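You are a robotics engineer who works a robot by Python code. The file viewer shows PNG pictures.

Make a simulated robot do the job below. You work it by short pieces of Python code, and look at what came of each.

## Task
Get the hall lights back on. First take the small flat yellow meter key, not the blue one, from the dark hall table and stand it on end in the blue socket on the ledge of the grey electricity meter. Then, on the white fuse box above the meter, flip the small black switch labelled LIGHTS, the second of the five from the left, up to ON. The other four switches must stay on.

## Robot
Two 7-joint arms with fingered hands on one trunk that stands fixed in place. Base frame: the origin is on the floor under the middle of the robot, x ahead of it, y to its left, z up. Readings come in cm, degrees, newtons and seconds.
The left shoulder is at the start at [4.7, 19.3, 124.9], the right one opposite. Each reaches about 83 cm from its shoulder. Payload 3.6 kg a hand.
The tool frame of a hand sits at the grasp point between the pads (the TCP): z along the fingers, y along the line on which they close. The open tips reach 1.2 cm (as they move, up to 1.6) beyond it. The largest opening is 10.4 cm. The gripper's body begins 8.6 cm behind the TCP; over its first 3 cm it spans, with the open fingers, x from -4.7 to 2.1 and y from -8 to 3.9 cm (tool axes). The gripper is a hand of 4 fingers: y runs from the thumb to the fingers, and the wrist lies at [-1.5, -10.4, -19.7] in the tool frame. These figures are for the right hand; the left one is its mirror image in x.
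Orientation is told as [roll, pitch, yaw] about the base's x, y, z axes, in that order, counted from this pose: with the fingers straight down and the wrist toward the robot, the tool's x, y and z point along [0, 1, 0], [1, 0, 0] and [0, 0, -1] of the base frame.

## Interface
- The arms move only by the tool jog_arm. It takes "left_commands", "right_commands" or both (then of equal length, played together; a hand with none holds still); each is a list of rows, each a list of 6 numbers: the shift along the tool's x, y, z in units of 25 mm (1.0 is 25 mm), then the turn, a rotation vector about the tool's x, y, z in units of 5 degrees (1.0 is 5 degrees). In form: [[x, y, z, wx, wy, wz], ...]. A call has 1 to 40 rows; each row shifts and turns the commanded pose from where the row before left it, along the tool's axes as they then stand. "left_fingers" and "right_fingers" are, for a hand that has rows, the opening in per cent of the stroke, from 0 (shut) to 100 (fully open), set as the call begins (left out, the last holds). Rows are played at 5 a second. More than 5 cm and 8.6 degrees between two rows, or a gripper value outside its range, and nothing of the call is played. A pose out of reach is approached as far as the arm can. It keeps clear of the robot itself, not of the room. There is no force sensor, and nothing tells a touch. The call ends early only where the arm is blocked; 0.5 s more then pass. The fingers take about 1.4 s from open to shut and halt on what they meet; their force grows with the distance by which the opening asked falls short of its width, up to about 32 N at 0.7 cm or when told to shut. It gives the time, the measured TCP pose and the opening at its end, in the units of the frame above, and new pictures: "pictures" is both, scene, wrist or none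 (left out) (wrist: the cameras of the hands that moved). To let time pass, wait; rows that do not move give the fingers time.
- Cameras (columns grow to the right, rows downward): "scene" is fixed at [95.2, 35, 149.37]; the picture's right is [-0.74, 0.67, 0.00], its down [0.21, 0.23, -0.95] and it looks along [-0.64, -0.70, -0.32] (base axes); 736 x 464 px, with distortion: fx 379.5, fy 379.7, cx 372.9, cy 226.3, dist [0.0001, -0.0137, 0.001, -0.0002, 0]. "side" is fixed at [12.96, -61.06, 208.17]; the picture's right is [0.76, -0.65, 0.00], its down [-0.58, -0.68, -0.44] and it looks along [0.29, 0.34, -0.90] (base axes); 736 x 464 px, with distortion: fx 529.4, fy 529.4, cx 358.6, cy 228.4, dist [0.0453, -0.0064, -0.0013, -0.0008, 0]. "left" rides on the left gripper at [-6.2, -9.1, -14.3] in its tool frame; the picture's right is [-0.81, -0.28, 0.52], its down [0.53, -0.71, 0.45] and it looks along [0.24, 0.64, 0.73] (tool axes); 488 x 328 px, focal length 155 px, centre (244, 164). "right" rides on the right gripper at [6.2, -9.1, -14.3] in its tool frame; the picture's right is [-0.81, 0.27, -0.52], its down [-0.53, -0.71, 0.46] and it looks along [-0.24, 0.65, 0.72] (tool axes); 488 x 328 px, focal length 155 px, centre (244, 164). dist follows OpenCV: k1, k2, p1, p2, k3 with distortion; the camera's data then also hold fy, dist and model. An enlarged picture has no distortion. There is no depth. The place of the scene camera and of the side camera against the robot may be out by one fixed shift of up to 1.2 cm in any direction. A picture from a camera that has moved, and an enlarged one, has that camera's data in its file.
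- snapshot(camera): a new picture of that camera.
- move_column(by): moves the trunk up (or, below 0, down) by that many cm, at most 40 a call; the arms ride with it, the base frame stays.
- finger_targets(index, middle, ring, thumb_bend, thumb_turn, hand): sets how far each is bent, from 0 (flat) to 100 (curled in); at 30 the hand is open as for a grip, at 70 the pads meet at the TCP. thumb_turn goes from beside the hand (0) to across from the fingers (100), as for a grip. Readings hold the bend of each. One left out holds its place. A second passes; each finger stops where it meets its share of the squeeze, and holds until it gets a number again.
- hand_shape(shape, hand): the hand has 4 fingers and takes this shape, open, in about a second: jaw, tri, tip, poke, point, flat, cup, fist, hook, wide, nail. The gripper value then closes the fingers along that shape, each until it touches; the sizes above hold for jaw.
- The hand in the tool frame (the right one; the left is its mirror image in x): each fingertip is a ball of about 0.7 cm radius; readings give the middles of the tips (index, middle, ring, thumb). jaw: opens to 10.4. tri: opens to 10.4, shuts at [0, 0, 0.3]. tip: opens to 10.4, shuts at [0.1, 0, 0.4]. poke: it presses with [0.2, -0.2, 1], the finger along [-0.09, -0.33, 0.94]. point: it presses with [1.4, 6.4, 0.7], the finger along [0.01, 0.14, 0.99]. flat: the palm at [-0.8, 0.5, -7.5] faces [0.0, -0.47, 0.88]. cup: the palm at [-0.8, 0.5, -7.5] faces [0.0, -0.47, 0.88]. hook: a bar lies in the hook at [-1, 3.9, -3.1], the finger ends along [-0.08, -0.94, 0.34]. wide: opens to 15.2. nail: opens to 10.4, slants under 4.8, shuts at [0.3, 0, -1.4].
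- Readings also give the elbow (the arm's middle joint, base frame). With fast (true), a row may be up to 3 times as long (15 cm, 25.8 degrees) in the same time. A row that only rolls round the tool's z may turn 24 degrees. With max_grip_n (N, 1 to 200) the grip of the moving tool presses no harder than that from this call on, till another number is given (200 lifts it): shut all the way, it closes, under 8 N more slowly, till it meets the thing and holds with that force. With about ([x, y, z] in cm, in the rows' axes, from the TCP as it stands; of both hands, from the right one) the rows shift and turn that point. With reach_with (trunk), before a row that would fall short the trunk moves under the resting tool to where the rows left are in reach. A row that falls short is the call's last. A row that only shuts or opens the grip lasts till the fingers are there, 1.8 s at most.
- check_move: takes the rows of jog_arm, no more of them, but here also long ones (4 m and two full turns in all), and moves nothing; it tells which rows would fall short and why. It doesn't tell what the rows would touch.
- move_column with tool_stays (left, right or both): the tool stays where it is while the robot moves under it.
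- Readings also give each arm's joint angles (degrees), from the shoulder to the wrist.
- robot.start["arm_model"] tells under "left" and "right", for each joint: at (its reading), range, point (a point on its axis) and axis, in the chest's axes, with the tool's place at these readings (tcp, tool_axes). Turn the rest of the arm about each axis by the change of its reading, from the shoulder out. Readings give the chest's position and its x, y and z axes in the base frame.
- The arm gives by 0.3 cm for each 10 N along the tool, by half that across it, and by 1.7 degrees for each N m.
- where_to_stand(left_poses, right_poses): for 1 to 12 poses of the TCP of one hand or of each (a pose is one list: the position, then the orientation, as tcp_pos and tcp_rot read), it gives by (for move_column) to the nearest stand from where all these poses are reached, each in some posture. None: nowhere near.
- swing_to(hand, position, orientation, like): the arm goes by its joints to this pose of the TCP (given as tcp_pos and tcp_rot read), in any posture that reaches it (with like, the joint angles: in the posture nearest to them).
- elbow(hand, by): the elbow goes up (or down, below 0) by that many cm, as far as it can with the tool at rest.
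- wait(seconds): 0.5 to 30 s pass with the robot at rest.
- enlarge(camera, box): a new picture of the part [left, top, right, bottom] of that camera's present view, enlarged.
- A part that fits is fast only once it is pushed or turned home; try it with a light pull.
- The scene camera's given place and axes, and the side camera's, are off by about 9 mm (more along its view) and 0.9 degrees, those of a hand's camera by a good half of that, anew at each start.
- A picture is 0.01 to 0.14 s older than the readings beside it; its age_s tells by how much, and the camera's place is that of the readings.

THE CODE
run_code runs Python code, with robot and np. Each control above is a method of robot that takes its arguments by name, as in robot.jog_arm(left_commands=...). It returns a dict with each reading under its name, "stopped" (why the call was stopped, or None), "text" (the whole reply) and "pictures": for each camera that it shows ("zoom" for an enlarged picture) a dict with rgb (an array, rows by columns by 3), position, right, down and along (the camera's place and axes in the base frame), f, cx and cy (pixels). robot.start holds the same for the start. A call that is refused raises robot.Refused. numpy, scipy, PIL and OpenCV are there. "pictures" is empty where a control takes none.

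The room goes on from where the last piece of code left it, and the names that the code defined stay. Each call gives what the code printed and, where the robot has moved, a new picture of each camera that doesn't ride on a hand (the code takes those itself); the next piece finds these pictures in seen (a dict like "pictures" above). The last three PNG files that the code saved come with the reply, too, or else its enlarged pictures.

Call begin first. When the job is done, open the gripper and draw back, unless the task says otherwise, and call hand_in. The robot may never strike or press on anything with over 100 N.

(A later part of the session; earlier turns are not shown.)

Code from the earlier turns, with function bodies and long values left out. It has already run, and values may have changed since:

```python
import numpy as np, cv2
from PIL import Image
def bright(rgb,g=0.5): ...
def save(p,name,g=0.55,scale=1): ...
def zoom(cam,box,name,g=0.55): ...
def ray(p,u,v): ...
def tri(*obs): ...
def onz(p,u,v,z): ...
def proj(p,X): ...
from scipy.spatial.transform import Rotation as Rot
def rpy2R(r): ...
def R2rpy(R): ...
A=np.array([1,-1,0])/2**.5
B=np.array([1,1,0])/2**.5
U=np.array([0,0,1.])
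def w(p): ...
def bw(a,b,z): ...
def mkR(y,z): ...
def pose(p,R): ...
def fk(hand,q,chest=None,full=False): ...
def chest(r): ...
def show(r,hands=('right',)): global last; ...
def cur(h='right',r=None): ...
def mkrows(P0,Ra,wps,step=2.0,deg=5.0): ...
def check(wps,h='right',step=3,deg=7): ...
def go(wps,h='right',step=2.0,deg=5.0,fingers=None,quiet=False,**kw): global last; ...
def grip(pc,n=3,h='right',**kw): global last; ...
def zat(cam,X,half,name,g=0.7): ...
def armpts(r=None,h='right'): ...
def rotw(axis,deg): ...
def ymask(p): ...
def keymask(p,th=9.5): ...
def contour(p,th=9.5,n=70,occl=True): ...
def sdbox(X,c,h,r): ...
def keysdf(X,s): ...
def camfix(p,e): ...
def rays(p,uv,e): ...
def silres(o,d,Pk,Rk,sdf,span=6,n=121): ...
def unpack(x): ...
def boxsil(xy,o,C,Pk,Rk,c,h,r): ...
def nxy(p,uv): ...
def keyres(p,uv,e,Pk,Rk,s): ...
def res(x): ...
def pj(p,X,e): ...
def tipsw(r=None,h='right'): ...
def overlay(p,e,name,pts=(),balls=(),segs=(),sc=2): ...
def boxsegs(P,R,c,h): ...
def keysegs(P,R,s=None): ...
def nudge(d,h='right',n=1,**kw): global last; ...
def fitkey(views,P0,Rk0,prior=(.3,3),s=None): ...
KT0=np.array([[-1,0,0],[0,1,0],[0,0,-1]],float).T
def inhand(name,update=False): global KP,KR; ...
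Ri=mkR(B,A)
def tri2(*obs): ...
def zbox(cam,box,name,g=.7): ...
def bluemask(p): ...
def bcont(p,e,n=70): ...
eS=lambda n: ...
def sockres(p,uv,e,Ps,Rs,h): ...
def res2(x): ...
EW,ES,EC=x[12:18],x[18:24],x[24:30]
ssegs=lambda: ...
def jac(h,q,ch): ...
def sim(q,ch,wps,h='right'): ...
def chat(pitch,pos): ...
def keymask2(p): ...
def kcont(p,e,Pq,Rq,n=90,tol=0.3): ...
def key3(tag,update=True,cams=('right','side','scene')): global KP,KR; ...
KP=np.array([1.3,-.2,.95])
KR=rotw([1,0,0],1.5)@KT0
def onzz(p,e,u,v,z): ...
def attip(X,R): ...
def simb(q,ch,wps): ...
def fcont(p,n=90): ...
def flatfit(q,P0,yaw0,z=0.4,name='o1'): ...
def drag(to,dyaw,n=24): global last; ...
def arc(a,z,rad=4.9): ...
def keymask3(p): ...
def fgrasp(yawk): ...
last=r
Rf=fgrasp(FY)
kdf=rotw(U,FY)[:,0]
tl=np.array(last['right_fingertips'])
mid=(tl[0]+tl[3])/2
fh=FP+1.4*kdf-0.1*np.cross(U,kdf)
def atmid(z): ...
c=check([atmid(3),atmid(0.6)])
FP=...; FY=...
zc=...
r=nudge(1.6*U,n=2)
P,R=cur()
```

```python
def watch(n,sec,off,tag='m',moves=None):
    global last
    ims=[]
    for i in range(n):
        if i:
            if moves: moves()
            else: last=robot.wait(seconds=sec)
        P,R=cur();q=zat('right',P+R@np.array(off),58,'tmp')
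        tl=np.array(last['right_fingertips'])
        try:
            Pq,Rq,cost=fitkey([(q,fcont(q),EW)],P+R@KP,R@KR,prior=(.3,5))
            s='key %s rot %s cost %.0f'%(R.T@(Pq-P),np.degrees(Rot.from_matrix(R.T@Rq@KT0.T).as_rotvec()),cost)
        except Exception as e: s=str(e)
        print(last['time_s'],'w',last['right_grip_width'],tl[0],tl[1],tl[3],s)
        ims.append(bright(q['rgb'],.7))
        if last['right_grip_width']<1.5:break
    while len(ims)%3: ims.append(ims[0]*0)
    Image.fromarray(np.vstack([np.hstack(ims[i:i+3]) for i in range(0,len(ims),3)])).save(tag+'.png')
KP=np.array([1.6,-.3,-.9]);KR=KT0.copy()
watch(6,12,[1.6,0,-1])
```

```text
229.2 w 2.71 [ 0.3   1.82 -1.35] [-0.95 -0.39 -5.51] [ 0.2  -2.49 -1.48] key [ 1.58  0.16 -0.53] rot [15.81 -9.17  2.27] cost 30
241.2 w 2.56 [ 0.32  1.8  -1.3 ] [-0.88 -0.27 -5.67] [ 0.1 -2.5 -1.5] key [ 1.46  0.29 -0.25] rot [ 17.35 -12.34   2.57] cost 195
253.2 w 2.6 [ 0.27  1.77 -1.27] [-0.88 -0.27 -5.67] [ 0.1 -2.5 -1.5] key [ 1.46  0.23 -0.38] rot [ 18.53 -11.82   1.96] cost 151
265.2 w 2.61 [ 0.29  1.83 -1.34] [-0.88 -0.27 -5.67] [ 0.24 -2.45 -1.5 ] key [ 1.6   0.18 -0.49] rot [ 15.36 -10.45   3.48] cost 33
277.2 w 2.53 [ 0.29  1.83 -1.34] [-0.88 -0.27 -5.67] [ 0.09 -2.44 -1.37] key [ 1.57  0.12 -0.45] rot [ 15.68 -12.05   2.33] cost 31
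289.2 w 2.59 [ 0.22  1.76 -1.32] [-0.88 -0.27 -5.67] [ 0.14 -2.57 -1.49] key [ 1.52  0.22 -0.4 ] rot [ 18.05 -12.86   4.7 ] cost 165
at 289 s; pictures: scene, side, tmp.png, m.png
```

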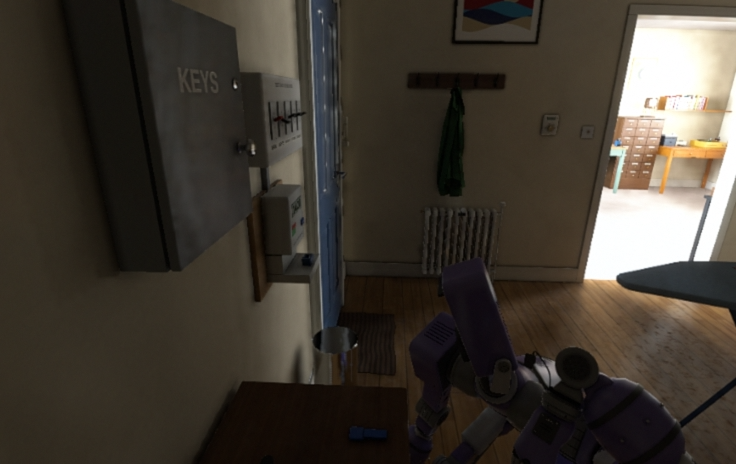

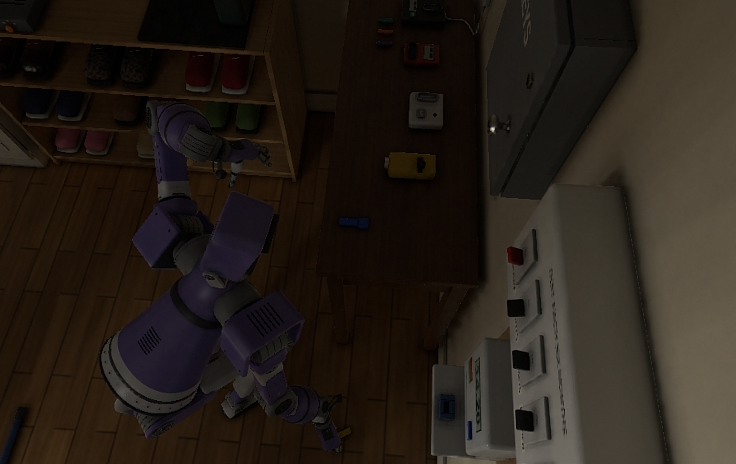

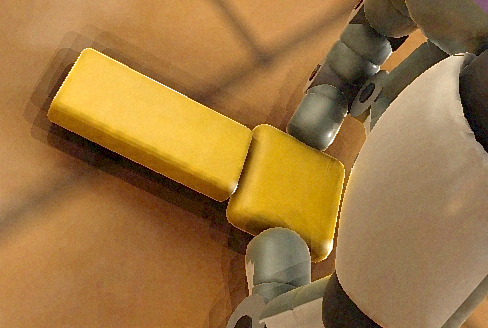

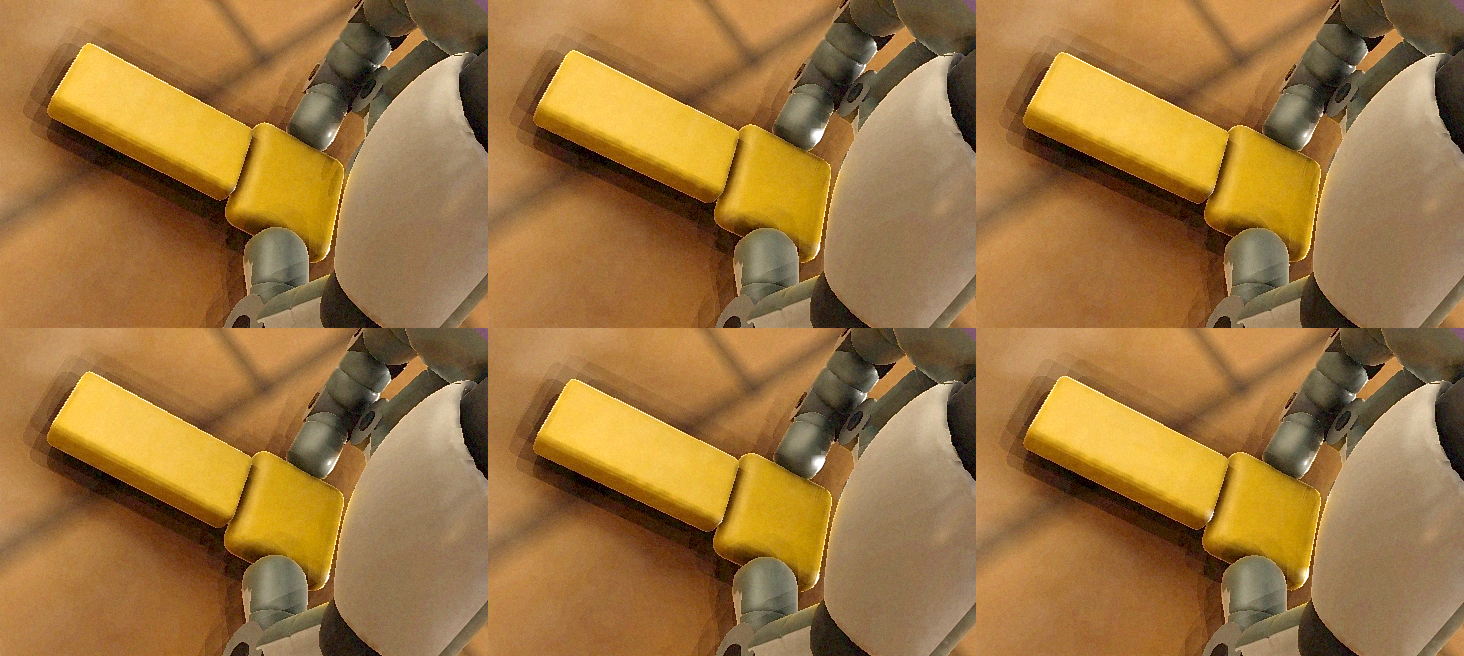

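```python
nudge(1.5*U,n=2)
def shake(n=2,amp=5,step=2.0,dy=20):
    P,R=cur();wps=[]
    for i in range(n): wps+=[(P+[amp,amp*.4,0.5],rotw(U,dy)@R),(P+[-amp*.5,0,0],R)]
    go(wps+[(P,R)],step=step,quiet=True)
KP=np.array([1.55,0,-.5]);KR=rotw([1,0,0],15)@rotw([0,1,0],-10)@KT0
watch(9,0,[1.6,0,-1],moves=shake)
```

```text
290.1 w 2.59 [ 0.22  1.76 -1.32] [-0.88 -0.27 -5.67] [ 0.14 -2.57 -1.49] key [ 1.6   0.14 -0.4 ] rot [ 16.42 -11.66   3.31] cost 154
294.1 w 2.63 [ 0.22  1.76 -1.32] [-0.88 -0.27 -5.67] [ 0.08 -2.52 -1.45] key [ 1.7   0.02 -0.58] rot [ 21.28 -13.46   1.68] cost 255
298.2 w 2.57 [ 0.22  1.76 -1.32] [-0.88 -0.27 -5.67] [ 0.07 -2.53 -1.42] key [ 1.58  0.12 -0.59] rot [ 21.87 -14.1    5.29] cost 276
303.0 w 2.56 [ 0.22  1.76 -1.32] [-0.88 -0.27 -5.67] [ 0.07 -2.53 -1.42] key [ 1.64 -0.06 -0.45] rot [ 15.34 -12.01   2.22] cost 37
307.0 w 2.56 [ 0.22  1.76 -1.32] [-0.88 -0.27 -5.67] [ 0.07 -2.53 -1.42] key [ 1.67  0.09 -0.55] rot [ 16.31 -11.79   1.91] cost 26
311.0 w 2.56 [ 0.22  1.76 -1.32] [-0.88 -0.27 -5.67] [ 0.07 -2.53 -1.42] key [ 1.72 -0.06 -0.64] rot [ 15.2  -11.92   2.4 ] cost 39
315.0 w 2.53 [ 0.36  1.83 -1.2 ] [-0.88 -0.27 -5.67] [ 0.11 -2.48 -1.49] key [ 1.74 -0.07 -0.59] rot [ 19.28 -14.11   3.87] cost 185
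319.0 w 2.55 [ 0.29  1.82 -1.23] [-0.88 -0.27 -5.67] [ 0.28 -2.48 -1.48] key [ 1.92 -0.12 -0.86] rot [ 24.36 -15.31   5.49] cost 268
322.9 w 2.55 [ 0.29  1.82 -1.23] [-0.88 -0.27 -5.67] [ 0.28 -2.48 -1.48] key [ 1.78  0.02 -0.71] rot [ 20.73 -13.47   3.79] cost 216
at 323 s; pictures: scene, side, tmp.png, m.png
```

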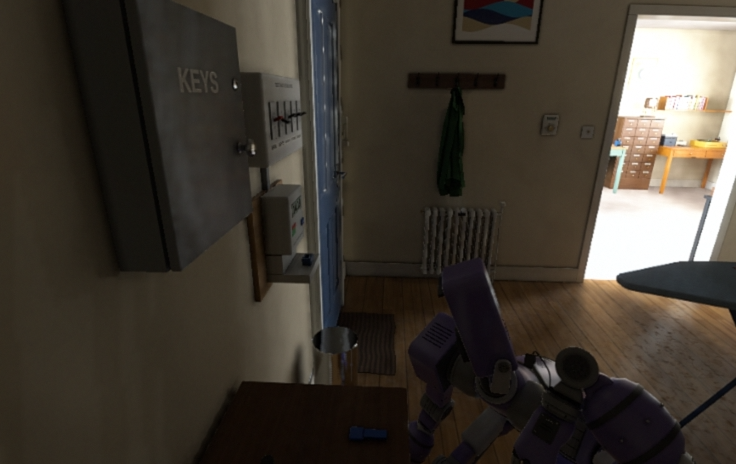

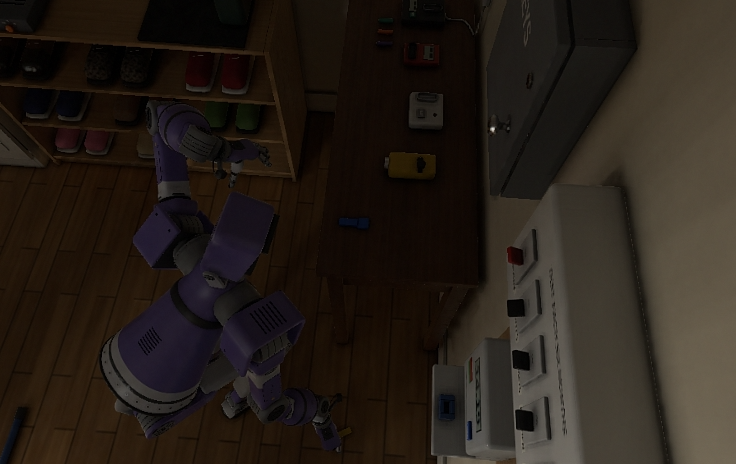

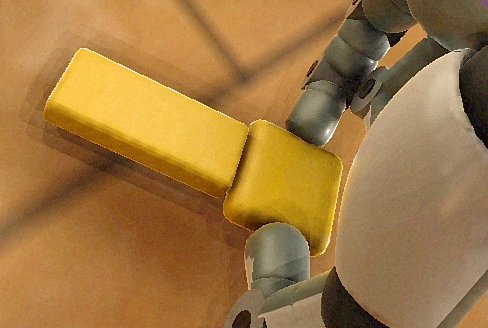

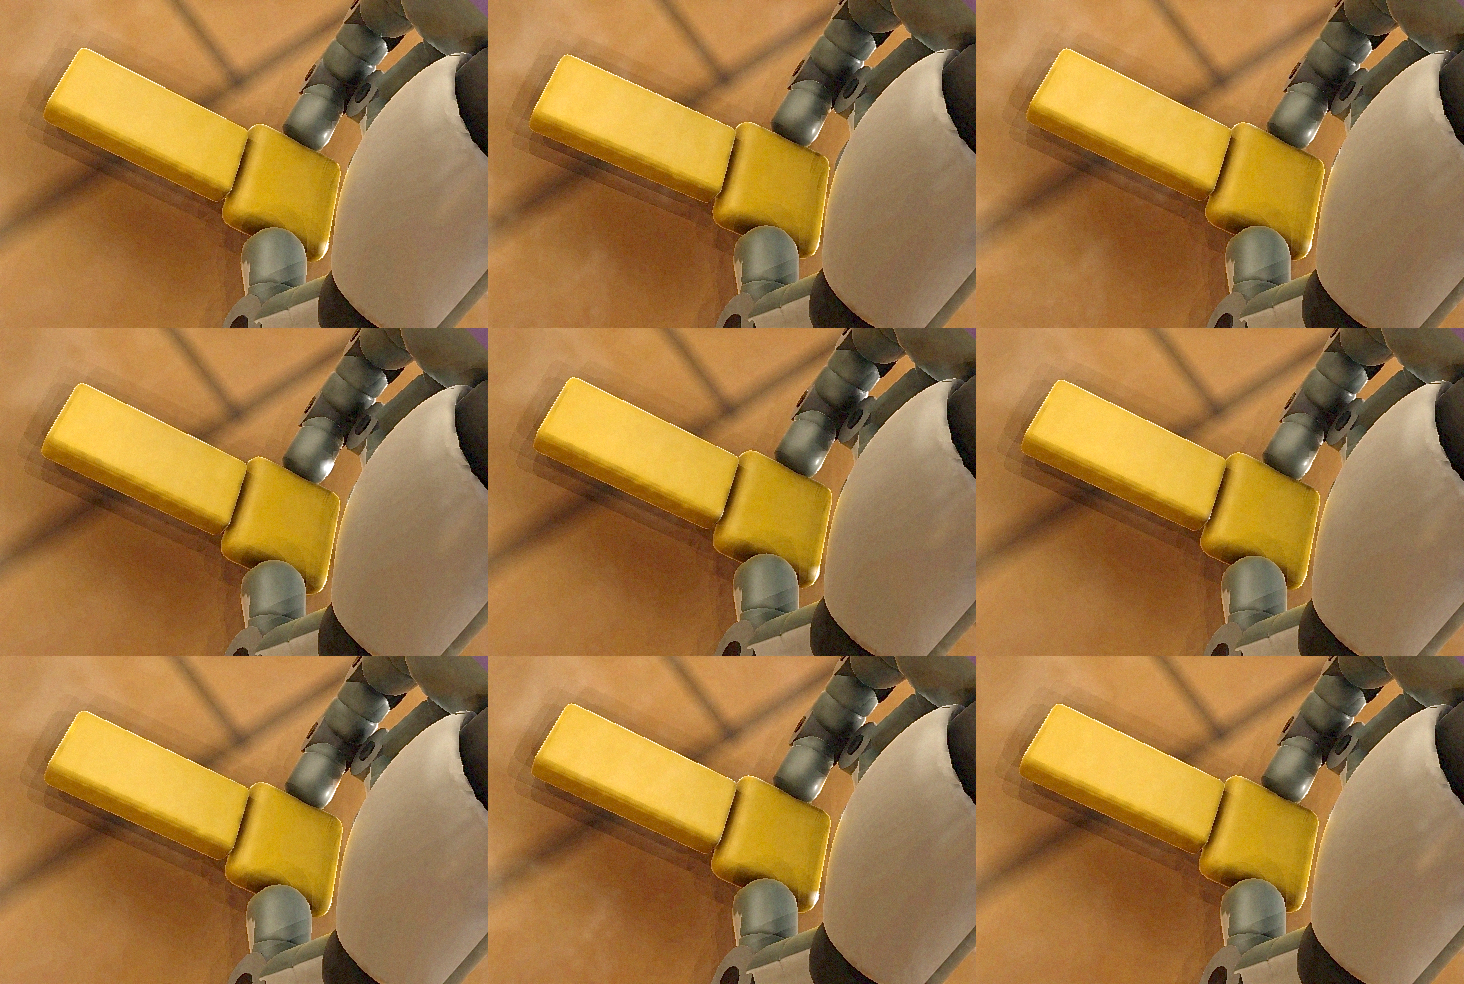

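```python
go([(cur()[0]+[2,2,1.5],cur()[1])],quiet=True)
def shake2():
    P,R=cur();wps=[]
    for d,ax,an in (([4.5,0,0],[0,0,1],8),([0,-4.5,0],[1,0,0],8),([0,0,4.5],[0,1,0],8)):
        for i in range(2): wps+=[(P+d,R@rotw(ax,an)),(P,R)]
    go(wps,step=4.6,deg=8.2,quiet=True)
watch(9,0,[1.6,0,-1],moves=shake2);show(last)
```

```text
323.8 w 2.55 [ 0.29  1.82 -1.23] [-0.88 -0.27 -5.67] [ 0.28 -2.48 -1.48] key [ 1.75  0.06 -0.52] rot [ 16.63 -12.27   2.52] cost 35
326.7 w 2.56 [ 0.3   1.74 -1.33] [-0.88 -0.27 -5.67] [ 0.28 -2.48 -1.48] key [ 1.71 -0.   -0.52] rot [ 19.45 -13.71   3.3 ] cost 170
329.6 w 2.56 [ 0.3   1.74 -1.33] [-0.88 -0.27 -5.67] [ 0.2  -2.38 -1.5 ] key [ 1.71 -0.05 -0.62] rot [ 18.69 -16.63   4.2 ] cost 171
332.6 w 2.6 [ 0.33  1.7  -1.34] [-0.88 -0.27 -5.67] [ 0.2  -2.45 -1.57] key [ 1.78 -0.1  -0.43] rot [ 16.05 -17.12   3.45] cost 26
335.5 w 2.59 [ 0.3   1.67 -1.32] [-0.88 -0.27 -5.67] [ 0.2  -2.45 -1.57] key [ 1.56 -0.1  -0.33] rot [ 16.11 -18.37   2.45] cost 32
338.4 w 2.59 [ 0.3   1.67 -1.32] [-0.88 -0.27 -5.67] [ 0.2  -2.45 -1.57] key [ 1.86 -0.5  -0.55] rot [ 24.38 -24.67   6.62] cost 220
341.4 w 2.41 [ 0.3   1.67 -1.32] [-0.88 -0.27 -5.67] [ 0.36 -2.34 -1.41] key [ 1.31 -0.03  0.31] rot [  6.04 -19.31  -1.22] cost 48
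344.5 w 2.18 [ 0.22  1.71 -1.22] [-0.88 -0.27 -5.67] [ 0.06 -2.33 -1.45] key [1.04 0.02 0.49] rot [ 18.87 -33.23   4.43] cost 53
347.5 w 0.0 [ 0.52  0.33 -1.4 ] [-0.82 -0.39 -5.36] [ 0.33 -0.81 -1.54] key [ 2.31 -6.3  -7.36] rot [59.25  9.56  1.81] cost 132
t 347.5 stopped: None
right pos [17.88, -40.08, 3.71] wall [ 40.98 -15.7    3.71] rot [-0.1, 0.1, -108.4] w 0.0 q [22.3, 11.9, 1.3, 59.4, -29.4, -52.3, 132.9] elbow(w) [ 22.37 -14.1   48.57]
chest [14.81, -0.12, 78.89] 47.6 [0.0, 53.6]
at 347 s; pictures: scene, side, tmp.png, m.png
```

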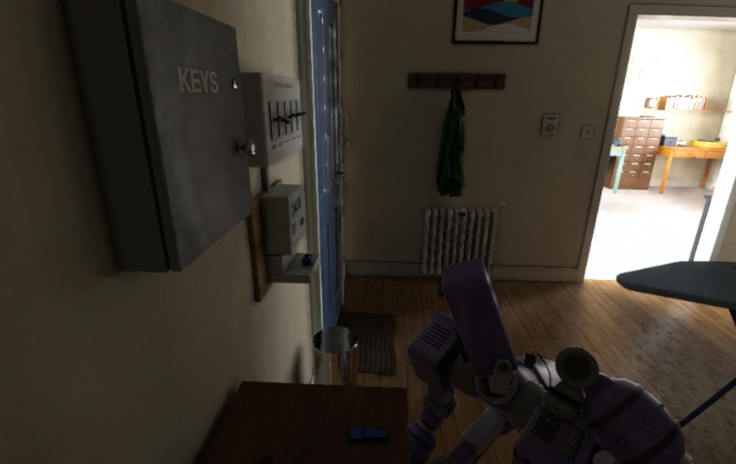

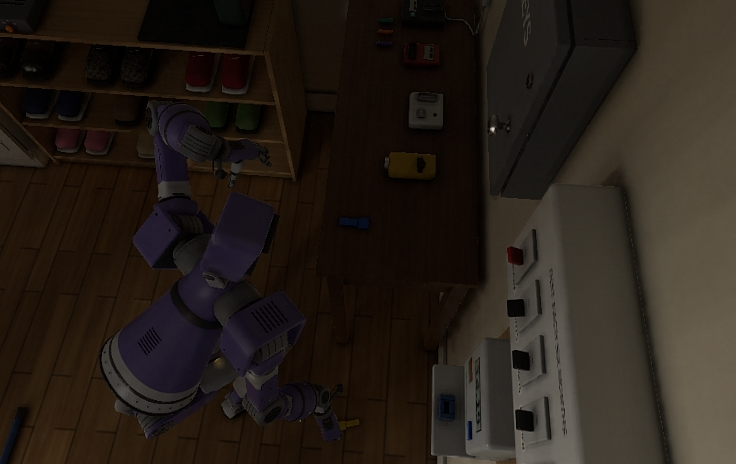

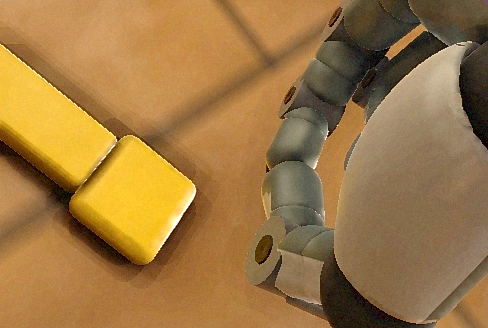

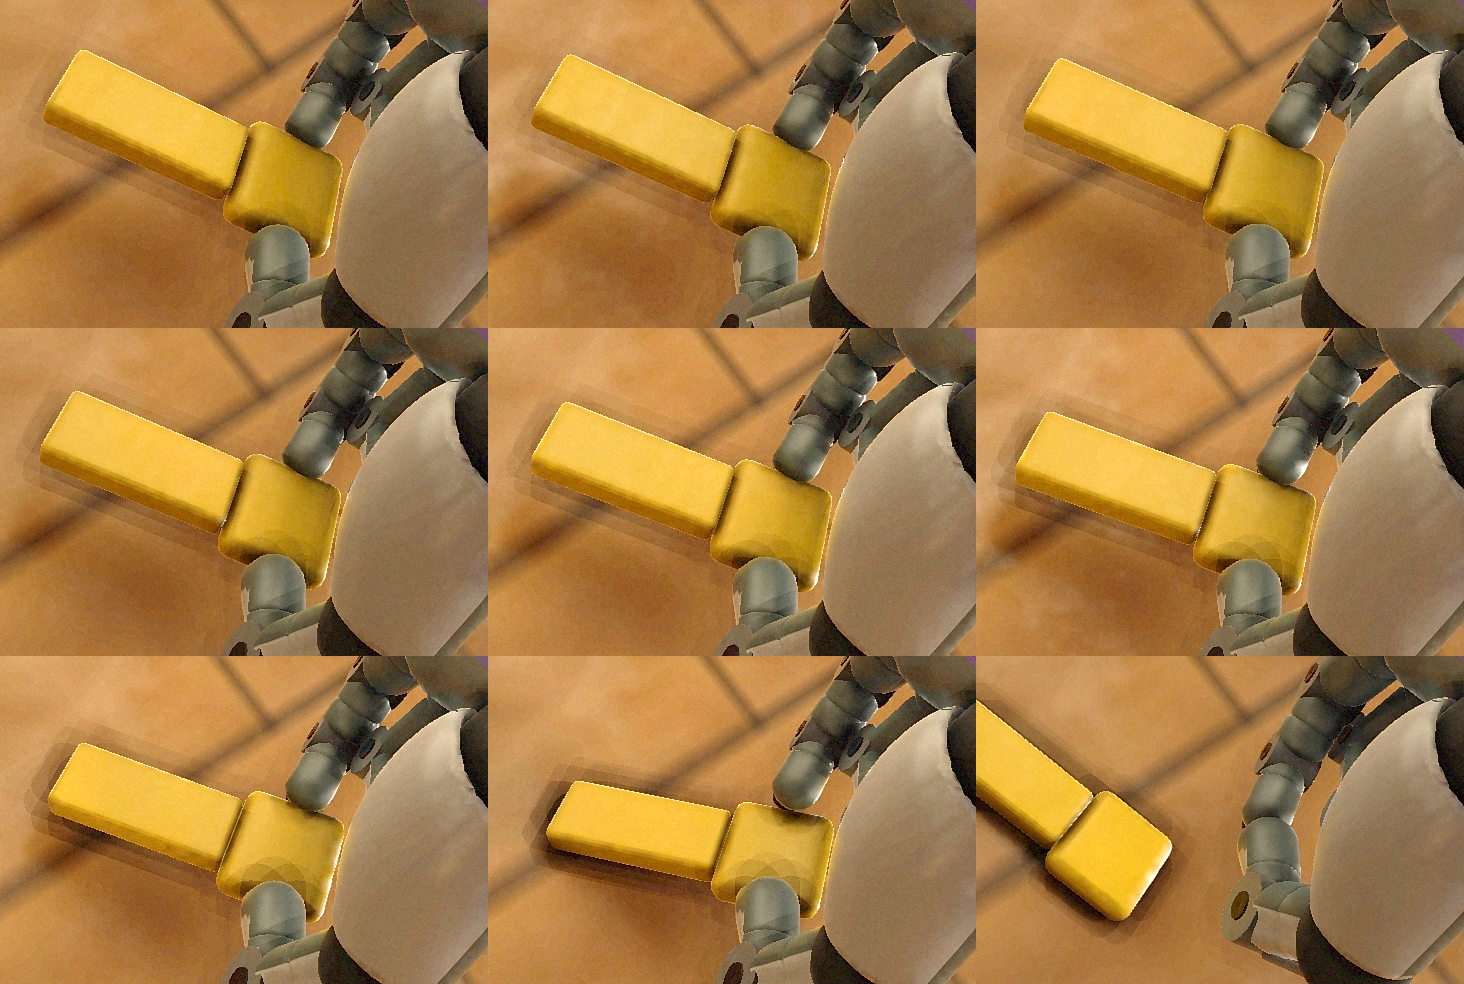

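```python
grip(42,5)
go([(cur()[0]+[1,-1,3],cur()[1])],quiet=True)
q=zat('side',[19,-41,0],36,'fk4')
q=zat('right',[20,-42,0],60,'fk3');FP,FY=flatfit(q,[19.5,-42],150)
```

```text
42 w 4.44 [[0.1, 2.87, -1.43], [-0.87, -0.42, -4.68], [-2.54, -0.7, -5.51], [0.06, -2.96, -1.47]] [62.0, 93.0, 95.0, 41.0, 100.0] None
key junction [ 22.14 -41.35 150.94] cost 73.3 90
at 350 s; pictures: scene, side, fk4.png, fk3.png, o1.png
```

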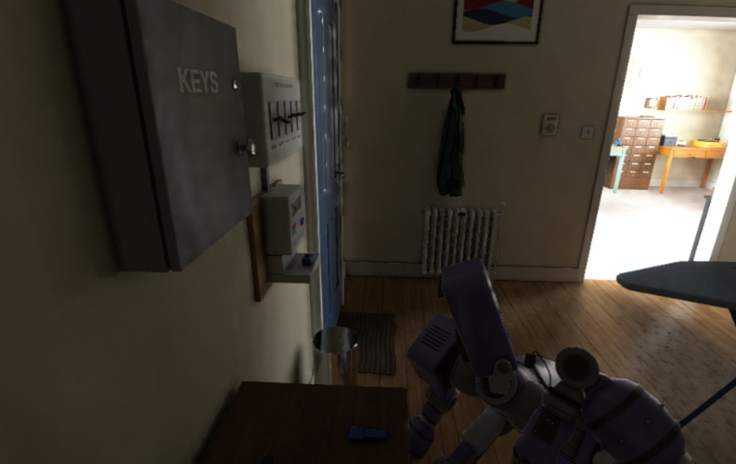

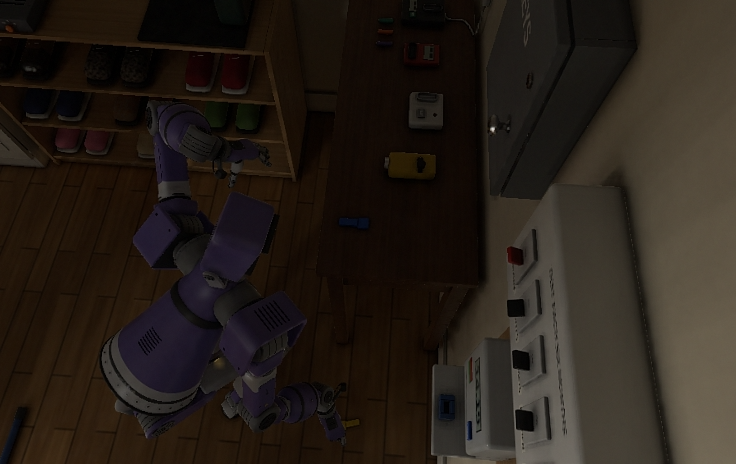

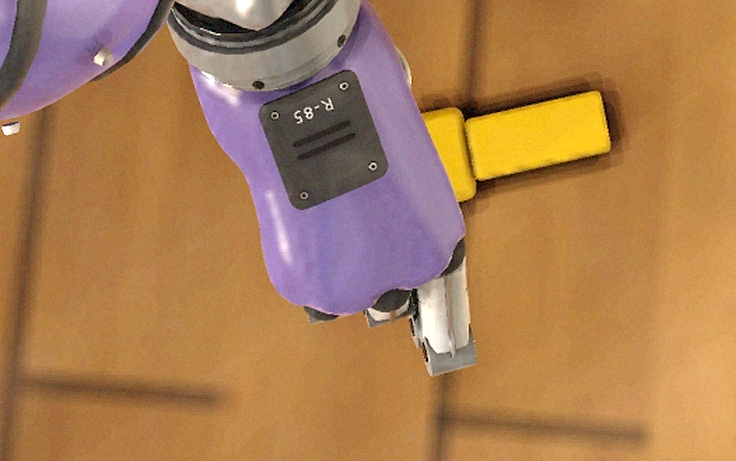

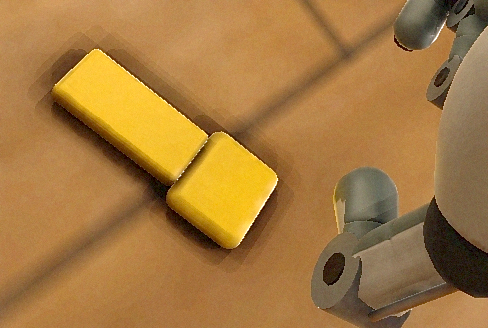

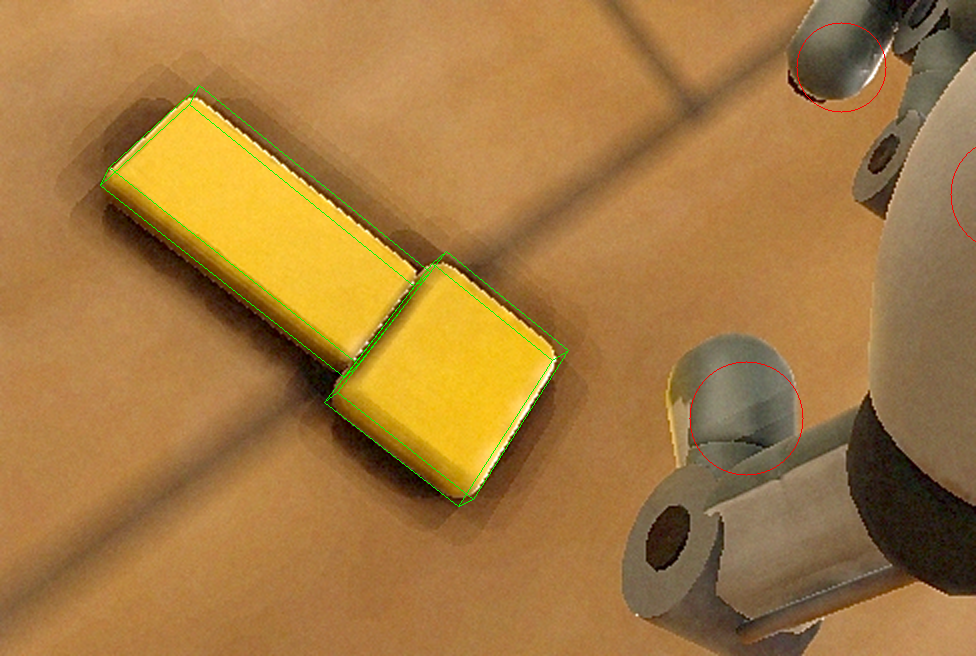

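```python
def smoothpath(keys,vmax=1.6,wmax=4.0):
    from scipy.interpolate import PchipInterpolator
    from scipy.spatial.transform import RotationSpline
    Ps=np.array([k[0] for k in keys],float);Rs=Rot.from_matrix([k[1] for k in keys])
    d=[max(np.linalg.norm(Ps[i+1]-Ps[i])/vmax,np.degrees((Rs[i].inv()*Rs[i+1]).magnitude())/wmax,1e-3) for i in range(len(keys)-1)]
    t=np.r_[0,np.cumsum(d)];T=t[-1];ramp=4
    n=int(np.ceil(T+ramp));v=np.minimum(1,np.minimum(np.arange(1,n+1),np.arange(n,0,-1))/(ramp+1));s=np.cumsum(v)/v.sum()*T
    fp=PchipInterpolator(t,Ps);fr=RotationSpline(t,Rs)
    return [(fp(min(x,T)),fr(min(x,T)).as_matrix()) for x in s]
def simq(q,ch,wps,h='right',verbose=5):
    q=np.array(q,float);Q=[q.copy()];cm=99
    for k,(Pt,Rt) in enumerate(wps):
        for it in range(4):
            P,R,J=jac(h,q,ch);e=np.r_[Pt-P,Rot.from_matrix(Rt@R.T).as_rotvec()*30]
            q+=J.T@np.linalg.solve(J@J.T+1e-4*np.eye(6),e)
        Q.append(q.copy());P,R,pts=fk(h,q,ch,True)
        cam=P+R@[6.2,-9.1,-14.3];e=pts[4]-pts[5];t=np.clip((cam-pts[5])@e/(e@e),0,1);cm=min(cm,np.linalg.norm(cam-pts[5]-t*e))
        if verbose and (k%verbose==verbose-1 or k==len(wps)-1):print('   ',k,q.round(0),'elbow',pts[3].round(0),'wrist(w)',w(pts[5]).round(0))
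    Q=np.array(Q);print('  n',len(wps),'max step',np.abs(np.diff(Q,axis=0)).max(0).round(1),'cam',round(cm,1));return q
Rf=fgrasp(FY)@rotw([0,1,0],10);kdf=rotw(U,FY)[:,0]
G0=(FP*[1,1,0]+1.4*kdf+[0,0,2.0],Rf)
qg=simq(last['right_joint angles'],chest(last),smoothpath([cur(),G0]),verbose=50)
Rins=Ri@rotw([0,1,0],12)@rotw([1,0,0],-10)
print('low trunk')
simq(qg,chest(last),smoothpath([G0,(np.array([24,-46,18.]),rpy2R([0,0,-85])),(np.array([30,-55,48.]),rpy2R([0,0,-20])),(np.array([30,-55,78.]),rpy2R([-35,0,20])),(bw(60,-18,108),Rins)]),verbose=8)
print('raise 35')
W1=(np.array([24,-46,14.]),rpy2R([0,0,-60]))
q1=simq(qg,chest(last),smoothpath([G0,W1]),verbose=8)
chs=[chat(47.5,[14.8,0,78.85]),chat(44,[11.8,0,90]),chat(40.7,[10,0,96.1]),chat(36.5,[8,0,103.9]),chat(33,[6.65,0,110.6])]
for c_,dz in zip(chs[1:],(12,17.5,25.5,32.5)): q1=simq(q1,c_,[(W1[0]+dz*U,W1[1])],verbose=1)
W2=(W1[0]+32.5*U,W1[1])
q2=simq(q1,chs[-1],smoothpath([W2,(np.array([28,-53,75.]),rpy2R([-25,0,0])),(bw(60,-18,108),Rins)]),verbose=6)
```

```text
7 [ 30.   9.   4.  47. -38. -47. 151.] elbow [ 10. -24.  47.] wrist(w) [36. -5. 21.]
  n 8 max step [2.5 0.9 0.3 4.7 2.6 2.1 4.7] cam 9.5
low trunk
    7 [ 14.  18.   3.  81. -25. -58. 123.] elbow [  2. -29.  51.] wrist(w) [38. -8. 30.]
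    15 [ -5.  37.   9. 108.  -8. -59. 103.] elbow [ -2. -39.  60.] wrist(w) [ 42. -12.  43.]
    23 [-40.  53.  39. 119.  11. -36.  89.] elbow [ -1. -45.  74.] wrist(w) [ 47. -19.  55.]
    31 [-84.  51.  78. 120.  30.  -6.  71.] elbow [  3. -45.  88.] wrist(w) [ 51. -23.  66.]
    39 [-106.   33.   97.  124.   26.   15.   68.] elbow [  5. -39. 100.] wrist(w) [ 51. -24.  78.]
    47 [-106.   14.  105.  124.   19.   28.   63.] elbow [  4. -30. 104.] wrist(w) [ 48. -23.  90.]
    55 [-97.   5. 113. 116.  16.  41.  56.] elbow [ -1. -25. 103.] wrist(w) [ 45. -24.  99.]
    63 [-87.   8. 122. 101.  16.  55.  48.] elbow [ -4. -26. 100.] wrist(w) [ 43. -28. 107.]
    71 [-86.  17. 131.  81.  19.  67.  42.] elbow [ -4. -31.  99.] wrist(w) [ 43. -32. 113.]
    72 [-86.  17. 132.  80.  19.  67.  42.] elbow [ -4. -31.  99.] wrist(w) [ 43. -32. 113.]
  n 73 max step [5.8 2.8 5.2 5.8 3.  3.8 4.7] cam 9.4
raise 35
    7 [ 18.  16.  -1.  68. -34. -47. 132.] elbow [  4. -28.  50.] wrist(w) [36. -8. 26.]
    15 [  5.  33.  -6.  86. -28. -41. 114.] elbow [  1. -36.  56.] wrist(w) [ 38. -14.  33.]
    18 [  3.  37.  -6.  88. -27. -40. 113.] elbow [  1. -38.  57.] wrist(w) [ 39. -14.  34.]
  n 19 max step [2.1 2.5 0.8 3.6 0.9 1.1 3.2] cam 9.5
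    0 [  3.  39.  -8.  89. -22. -43. 109.] elbow [ -1. -39.  68.] wrist(w) [ 39. -14.  46.]
  n 1 max step [0.5 2.3 1.3 1.6 4.9 3.1 3.1] cam 9.5
    0 [  4.  39.  -9.  87. -20. -43. 108.] elbow [ -1. -38.  73.] wrist(w) [ 39. -14.  51.]
  n 1 max step [0.6 0.2 1.7 2.5 1.3 0.2 1.4] cam 9.5
    0 [  2.  39. -11.  86. -18. -44. 106.] elbow [ -2. -39.  81.] wrist(w) [ 39. -14.  59.]
  n 1 max step [1.1 0.6 1.3 0.6 2.2 1.3 1.7] cam 9.5
    0 [  1.  40. -11.  86. -17. -45. 105.] elbow [ -2. -39.  87.] wrist(w) [ 39. -14.  66.]
  n 1 max step [1.6 0.5 0.8 0.1 1.6 1.  1.1] cam 9.5
    5 [ -7.  52. -10.  98. -13. -47.  99.] elbow [ -2. -44.  93.] wrist(w) [ 41. -16.  72.]
    11 [-36.  74.  10. 112.  -9. -44.  98.] elbow [  2. -49. 104.] wrist(w) [ 43. -18.  81.]
    17 [-68.  66.  52. 122.   3. -35.  65.] elbow [ -2. -49. 110.] wrist(w) [ 45. -19.  90.]
    23 [-81.  55.  73. 130.   7. -25.  46.] elbow [ -6. -46. 115.] wrist(w) [ 44. -21.  97.]
    29 [-82.  42.  82. 134.  -0. -11.  37.] elbow [-11. -42. 118.] wrist(w) [ 43. -24. 103.]
    35 [-73.  32.  88. 131.  -8.   8.  31.] elbow [-16. -38. 116.] wrist(w) [ 42. -28. 108.]
    41 [-64.  31.  96. 124. -10.  27.  25.] elbow [-17. -38. 113.] wrist(w) [ 43. -31. 113.]
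    43 [-63.  31.  97. 123. -10.  29.  24.] elbow [-17. -38. 113.] wrist(w) [ 43. -32. 113.]
  n 44 max step [ 9.4  4.  10.1  2.9  2.4  3.5  6.4] cam 9.5
at 350 s; pictures: none, as the robot has not moved
```

```python
for name,keys in {
 'a':[W2,(np.array([28,-50,56.]),rpy2R([-30,0,0])),(bw(60,-14,70),Rins),(bw(60,-18,108),Rins)],
 'b':[W2,(np.array([32,-44,56.]),rpy2R([-10,-20,-20])),(bw(60,-8,70),Rins),(bw(60,-18,108),Rins)],
 'c':[W2,(np.array([32,-46,52.]),rpy2R([0,-40,-45])),(bw(60,-14,66),mkR(U,A)),(bw(60,-16,85),mkR(U+B,A)),(bw(60,-18,108),Rins)],
 'd':[W2,(np.array([30,-44,54.]),rpy2R([0,0,20])),(bw(60,-10,70),Rins),(bw(60,-18,108),Rins)],
 }.items():
    print(name);simq(q1,chs[-1],smoothpath(keys),verbose=8)
```

```text
a
    7 [ -0.  50. -17.  91. -18. -44.  94.] elbow [ -1. -43.  91.] wrist(w) [ 40. -15.  69.]
    15 [ -3.  64. -22.  98. -23. -42.  81.] elbow [  2. -47.  96.] wrist(w) [ 42. -16.  73.]
    23 [-12.  70. -20. 101. -54. -44.  83.] elbow [  2. -48.  99.] wrist(w) [ 41. -19.  74.]
    31 [-17.  73. -22.  94. -92. -56.  93.] elbow [  2. -49. 101.] wrist(w) [ 41. -25.  74.]
    39 [-31.  89. -21.  93. -96. -79.  93.] elbow [  8. -50. 106.] wrist(w) [ 44. -29.  78.]
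    47 [ -26.  119.  -52.  108.  -78. -109.   97.] elbow [ 20. -48. 115.] wrist(w) [ 45. -30.  88.]
    55 [ -14.  141.  -79.  122.  -75. -120.  116.] elbow [ 25. -41. 124.] wrist(w) [ 44. -31. 103.]
    62 [  -8.  152.  -95.  123.  -77. -124.  132.] elbow [ 25. -36. 130.] wrist(w) [ 43. -32. 113.]
  n 63 max step [3.3 5.  4.6 2.2 5.4 5.5 3.3] cam 9.5
b
    7 [ -3.  44. -12.  96. -34. -44. 103.] elbow [ -3. -40.  89.] wrist(w) [ 38. -13.  69.]
    15 [ -8.  50. -11. 100. -62. -39. 104.] elbow [ -3. -43.  92.] wrist(w) [ 38. -15.  71.]
    23 [ -9.  56. -14.  98. -89. -42. 100.] elbow [ -2. -45.  94.] wrist(w) [ 39. -17.  72.]
    31 [ -13.   65.  -14.   96. -104.  -49.   91.] elbow [  0. -47.  98.] wrist(w) [ 42. -20.  73.]
    39 [-52.  80.  15. 103. -99. -59.  83.] elbow [  4. -50. 106.] wrist(w) [ 44. -23.  79.]
    47 [ -73.   57.   56.  118. -116.  -39.   99.] elbow [ -6. -47. 112.] wrist(w) [ 44. -26.  91.]
    55 [ -94.   38.   85.  125. -122.  -38.  129.] elbow [-10. -41. 123.] wrist(w) [ 44. -29. 105.]
    61 [-103.   27.   95.  123. -125.  -45.  146.] elbow [-10. -36. 129.] wrist(w) [ 43. -32. 113.]
  n 62 max step [11.8  3.9 11.7  1.8  3.9  4.1  4.3] cam 9.5
c
    7 [  4.  31. -11.  82. -55. -46. 120.] elbow [ -2. -35.  84.] wrist(w) [ 37. -11.  63.]
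    15 [ 11.  27. -18.  64. -98. -68. 153.] elbow [  0. -32.  82.] wrist(w) [ 34. -12.  58.]
    23 [  24.   26.  -18.   38. -111.  -97.  170.] elbow [  7. -32.  81.] wrist(w) [ 39. -15.  55.]
    31 [  -1.   44.  -11.   78. -112.  -91.  135.] elbow [ -2. -41.  89.] wrist(w) [ 41. -20.  66.]
    39 [ -62.   58.   36.  115. -101.  -73.  108.] elbow [ -7. -47. 108.] wrist(w) [ 40. -26.  85.]
    47 [ -93.   37.   80.  126. -112.  -48.  126.] elbow [-11. -40. 123.] wrist(w) [ 42. -31. 104.]
    53 [-108.   27.   94.  123. -120.  -49.  143.] elbow [ -8. -36. 130.] wrist(w) [ 43. -32. 113.]
  n 54 max step [9.6 3.5 8.8 6.3 6.5 4.6 5.5] cam 9.5
d
    7 [ -1.  51. -17.  87. -17. -28.  99.] elbow [ -1. -43.  91.] wrist(w) [ 41. -17.  68.]
    15 [  4.  65. -27.  83. -18.  -0.  91.] elbow [  4. -47.  96.] wrist(w) [ 47. -20.  71.]
    23 [ -2.  69. -18.  88. -28.   8.  75.] elbow [  4. -48.  98.] wrist(w) [ 49. -20.  74.]
    31 [-16.  51.  10.  98. -47.   6.  48.] elbow [ -4. -44.  95.] wrist(w) [ 45. -20.  76.]
    39 [ -6.  20.  34.  96. -55.  31.   8.] elbow [ -8. -31.  86.] wrist(w) [ 43. -23.  75.]
    47 [ -4.  15.  44. 100. -50.  42.  -5.] elbow [ -8. -30.  85.] wrist(w) [ 44. -25.  78.]
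    55 [-17.  23.  54. 115. -48.  34.  12.] elbow [-12. -34.  90.] wrist(w) [ 44. -27.  89.]
    63 [-40.  32.  80. 125. -42.  30.  38.] elbow [-15. -38. 102.] wrist(w) [ 44. -30. 105.]
    69 [-48.  33.  97. 123. -37.  35.  48.] elbow [-16. -39. 106.] wrist(w) [ 43. -32. 113.]
  n 70 max step [3.  4.7 4.2 2.1 2.9 3.7 5.5] cam 9.5
at 350 s; pictures: none, as the robot has not moved
```

```python
tl=np.array(last['right_fingertips']);mid=(tl[0]+tl[3])/2;print(mid)
fh=FP+1.4*kdf-0.1*np.cross(U,kdf)
c=check([atmid(3),atmid(0.6)])
if 'every row is in reach' in c['text']:
    go([atmid(3)],step=1);go([atmid(1.3)],step=.5)
    FP,FY=flatfit(zat('right',FP,50,'fk3'),FP,FY)
    for d in (.2,.12,.1,.08):
        r=nudge(-d*U);print(tipsw()[0],tipsw()[3],r['right_tcp_pos'],r['right_joint angles'][3],r['right_bend'],r['stopped'])
    q=zat('right',FP,50,'fk4')
```

```text
[ 0.08 -0.04 -1.45]
4 every row is in reach
right fingertips at the last pose, as now bent (base frame): [[19.6, -43.2, 0.7], [19.9, -39.5, 3.7], [18.5, -38.4, 4.3], [22.5, -38.0, 0.8]]
t 351.8 stopped: None
right pos [21.19, -40.59, 1.58] wall [ 43.69 -13.72   1.58] rot [9.6, -0.3, -119.0] w 4.44 q [32.0, 9.4, 3.0, 44.1, -38.4, -46.8, 152.1] elbow(w) [25.13 -9.72 47.04]
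chest [14.8, -0.12, 78.93] 47.6 [0.0, 53.6]
  err [0.09 0.11 0.02] [-0.07  0.5   0.06]
t 352.9 stopped: None
right pos [21.18, -40.81, -0.11] wall [ 43.83 -13.88  -0.11] rot [10.4, 0.2, -119.0] w 4.44 q [38.2, 9.7, 1.3, 30.5, -43.7, -40.8, 160.4] elbow(w) [27.37 -7.4  46.68]
chest [14.81, -0.12, 78.92] 47.6 [0.0, 53.6]
  err [ 0.08 -0.11  0.03] [-0.02 -0.45  0.06]
key junction [ 22.03 -41.41 152.53] cost 151.7 90
[ 19.53 -43.34   1.13] [ 22.31 -38.21   1.17] [21.06, -40.9, -0.29] 28.5 [62.0, 93.0, 95.0, 41.0, 100.0] None
[ 19.48 -43.37   1.03] [ 22.26 -38.24   1.07] [21.01, -40.93, -0.39] 27.2 [62.0, 93.0, 95.0, 41.0, 100.0] None
[ 19.5  -43.38   0.98] [ 22.28 -38.25   1.02] [21.03, -40.94, -0.44] 25.8 [62.0, 93.0, 95.0, 41.0, 100.0] None
[ 19.62 -43.22   0.83] [ 22.4  -38.1    0.87] [21.15, -40.79, -0.59] 24.2 [62.0, 93.0, 95.0, 41.0, 100.0] None
at 355 s; pictures: scene, side, fk3.png, o1.png, fk4.png
```

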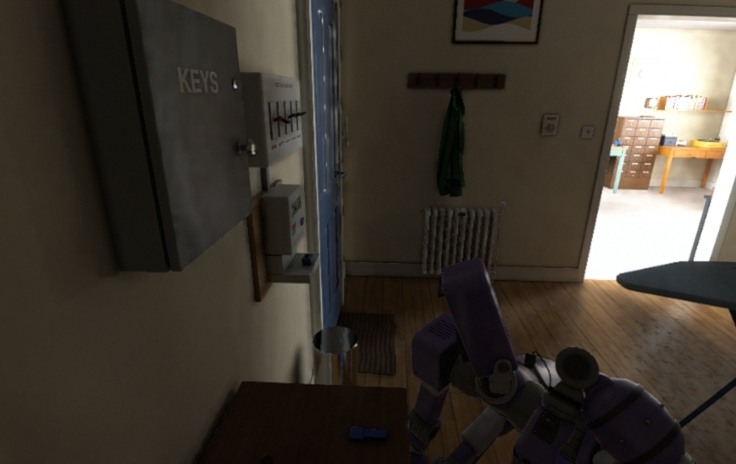

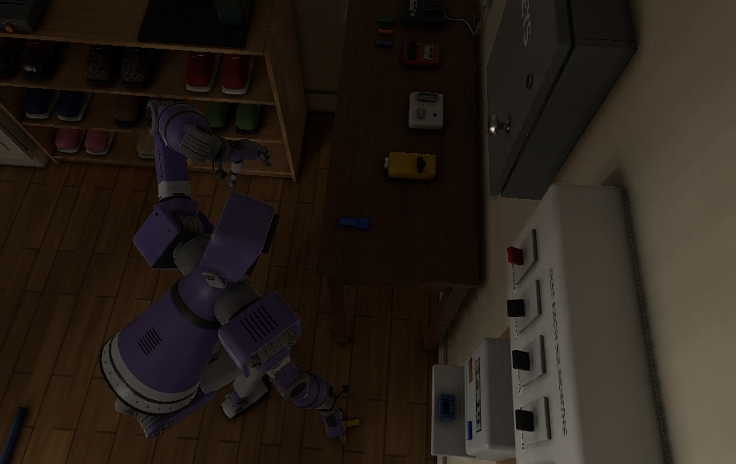

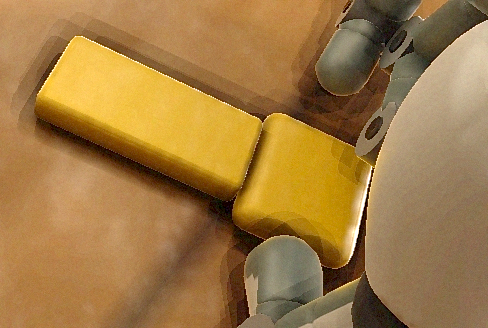

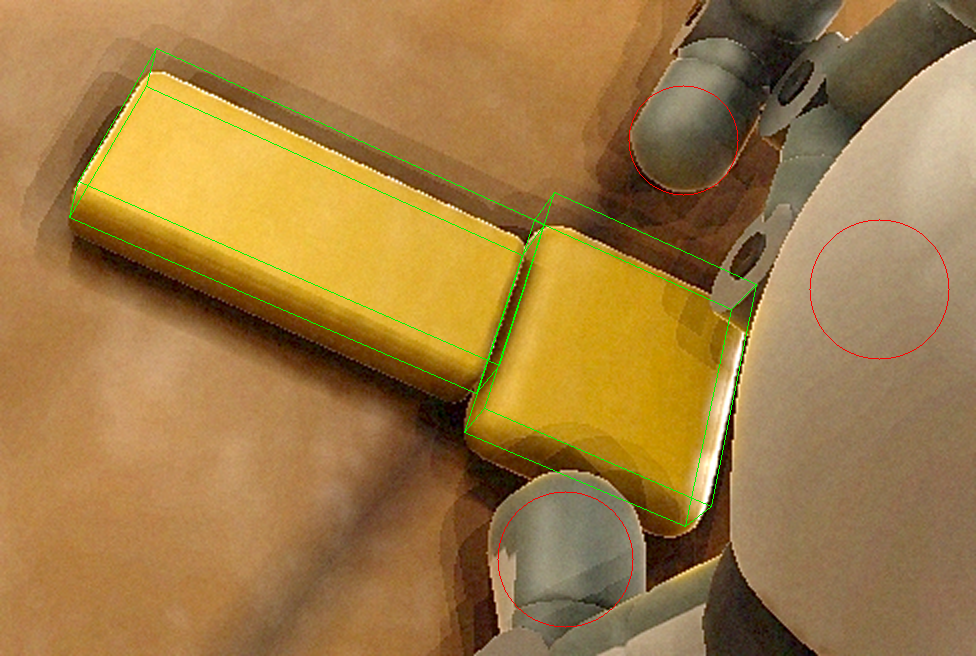

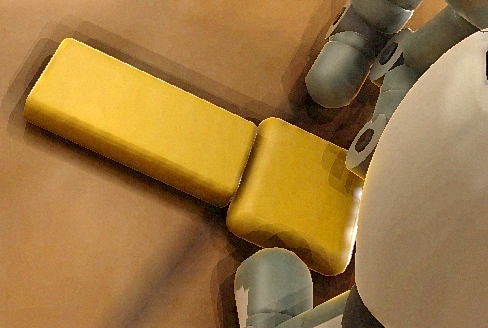

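```python
r=nudge(-0.05*U);print(tipsw()[0],tipsw()[3],r['right_joint angles'][3])
grip(0,8,max_grip_n=5);show(last)
P,R=cur();q1=zat('right',P+R@[1.6,0,-1],58,'n1')
r=nudge(2.4*U,n=3);show(r);print(r['right_fingertips'])
KP=np.array([1.55,0,-.5]);KR=rotw([1,0,0],8)@rotw([0,1,0],-10)@KT0
watch(3,0,[1.6,0,-1],moves=lambda:shake(1,3,1.5,10))
```

```text
[ 19.52 -43.25   0.69] [ 22.3  -38.12   0.73] 22.5
0 w 2.74 [[0.14, 2.01, -1.4], [-0.83, -0.35, -5.68], [-2.53, -0.43, -6.43], [0.26, -2.16, -1.53]] [71.0, 99.0, 100.0, 50.0, 100.0] None
t 358.1 stopped: None
right pos [21.03, -40.8, -0.74] wall [ 43.72 -13.98  -0.74] rot [10.3, 0.1, -119.0] w 2.74 q [42.0, 9.8, -0.2, 22.4, -46.8, -38.0, 165.3] elbow(w) [28.64 -5.93 46.69]
chest [14.8, -0.12, 78.93] 47.6 [0.0, 53.6]
t 359.2 stopped: None
right pos [21.14, -40.84, 1.71] wall [ 43.83 -13.93   1.71] rot [10.3, 0.1, -119.0] w 2.74 q [31.2, 9.3, 3.7, 45.2, -38.6, -46.4, 152.0] elbow(w) [24.8  -9.95 47.1 ]
chest [14.8, -0.12, 78.93] 47.6 [0.0, 53.6]
[[0.14, 2.01, -1.4], [-0.83, -0.35, -5.68], [-2.53, -0.43, -6.43], [0.26, -2.16, -1.53]]
359.2 w 2.74 [ 0.14  2.01 -1.4 ] [-0.83 -0.35 -5.68] [ 0.26 -2.16 -1.53] key [ 1.5   0.43 -0.21] rot [ 18.04 -16.07   2.64] cost 160
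361.1 w 2.74 [ 0.14  2.01 -1.4 ] [-0.83 -0.35 -5.68] [ 0.26 -2.16 -1.53] key [ 1.22  0.57 -0.44] rot [ 14.23 -16.65   2.66] cost 146
363.1 w 2.74 [ 0.14  2.01 -1.4 ] [-0.83 -0.35 -5.68] [ 0.26 -2.16 -1.53] key [ 1.35  0.54 -0.26] rot [ 15.24 -15.6    1.46] cost 31
at 363 s; pictures: scene, side, n1.png, tmp.png, m.png
```

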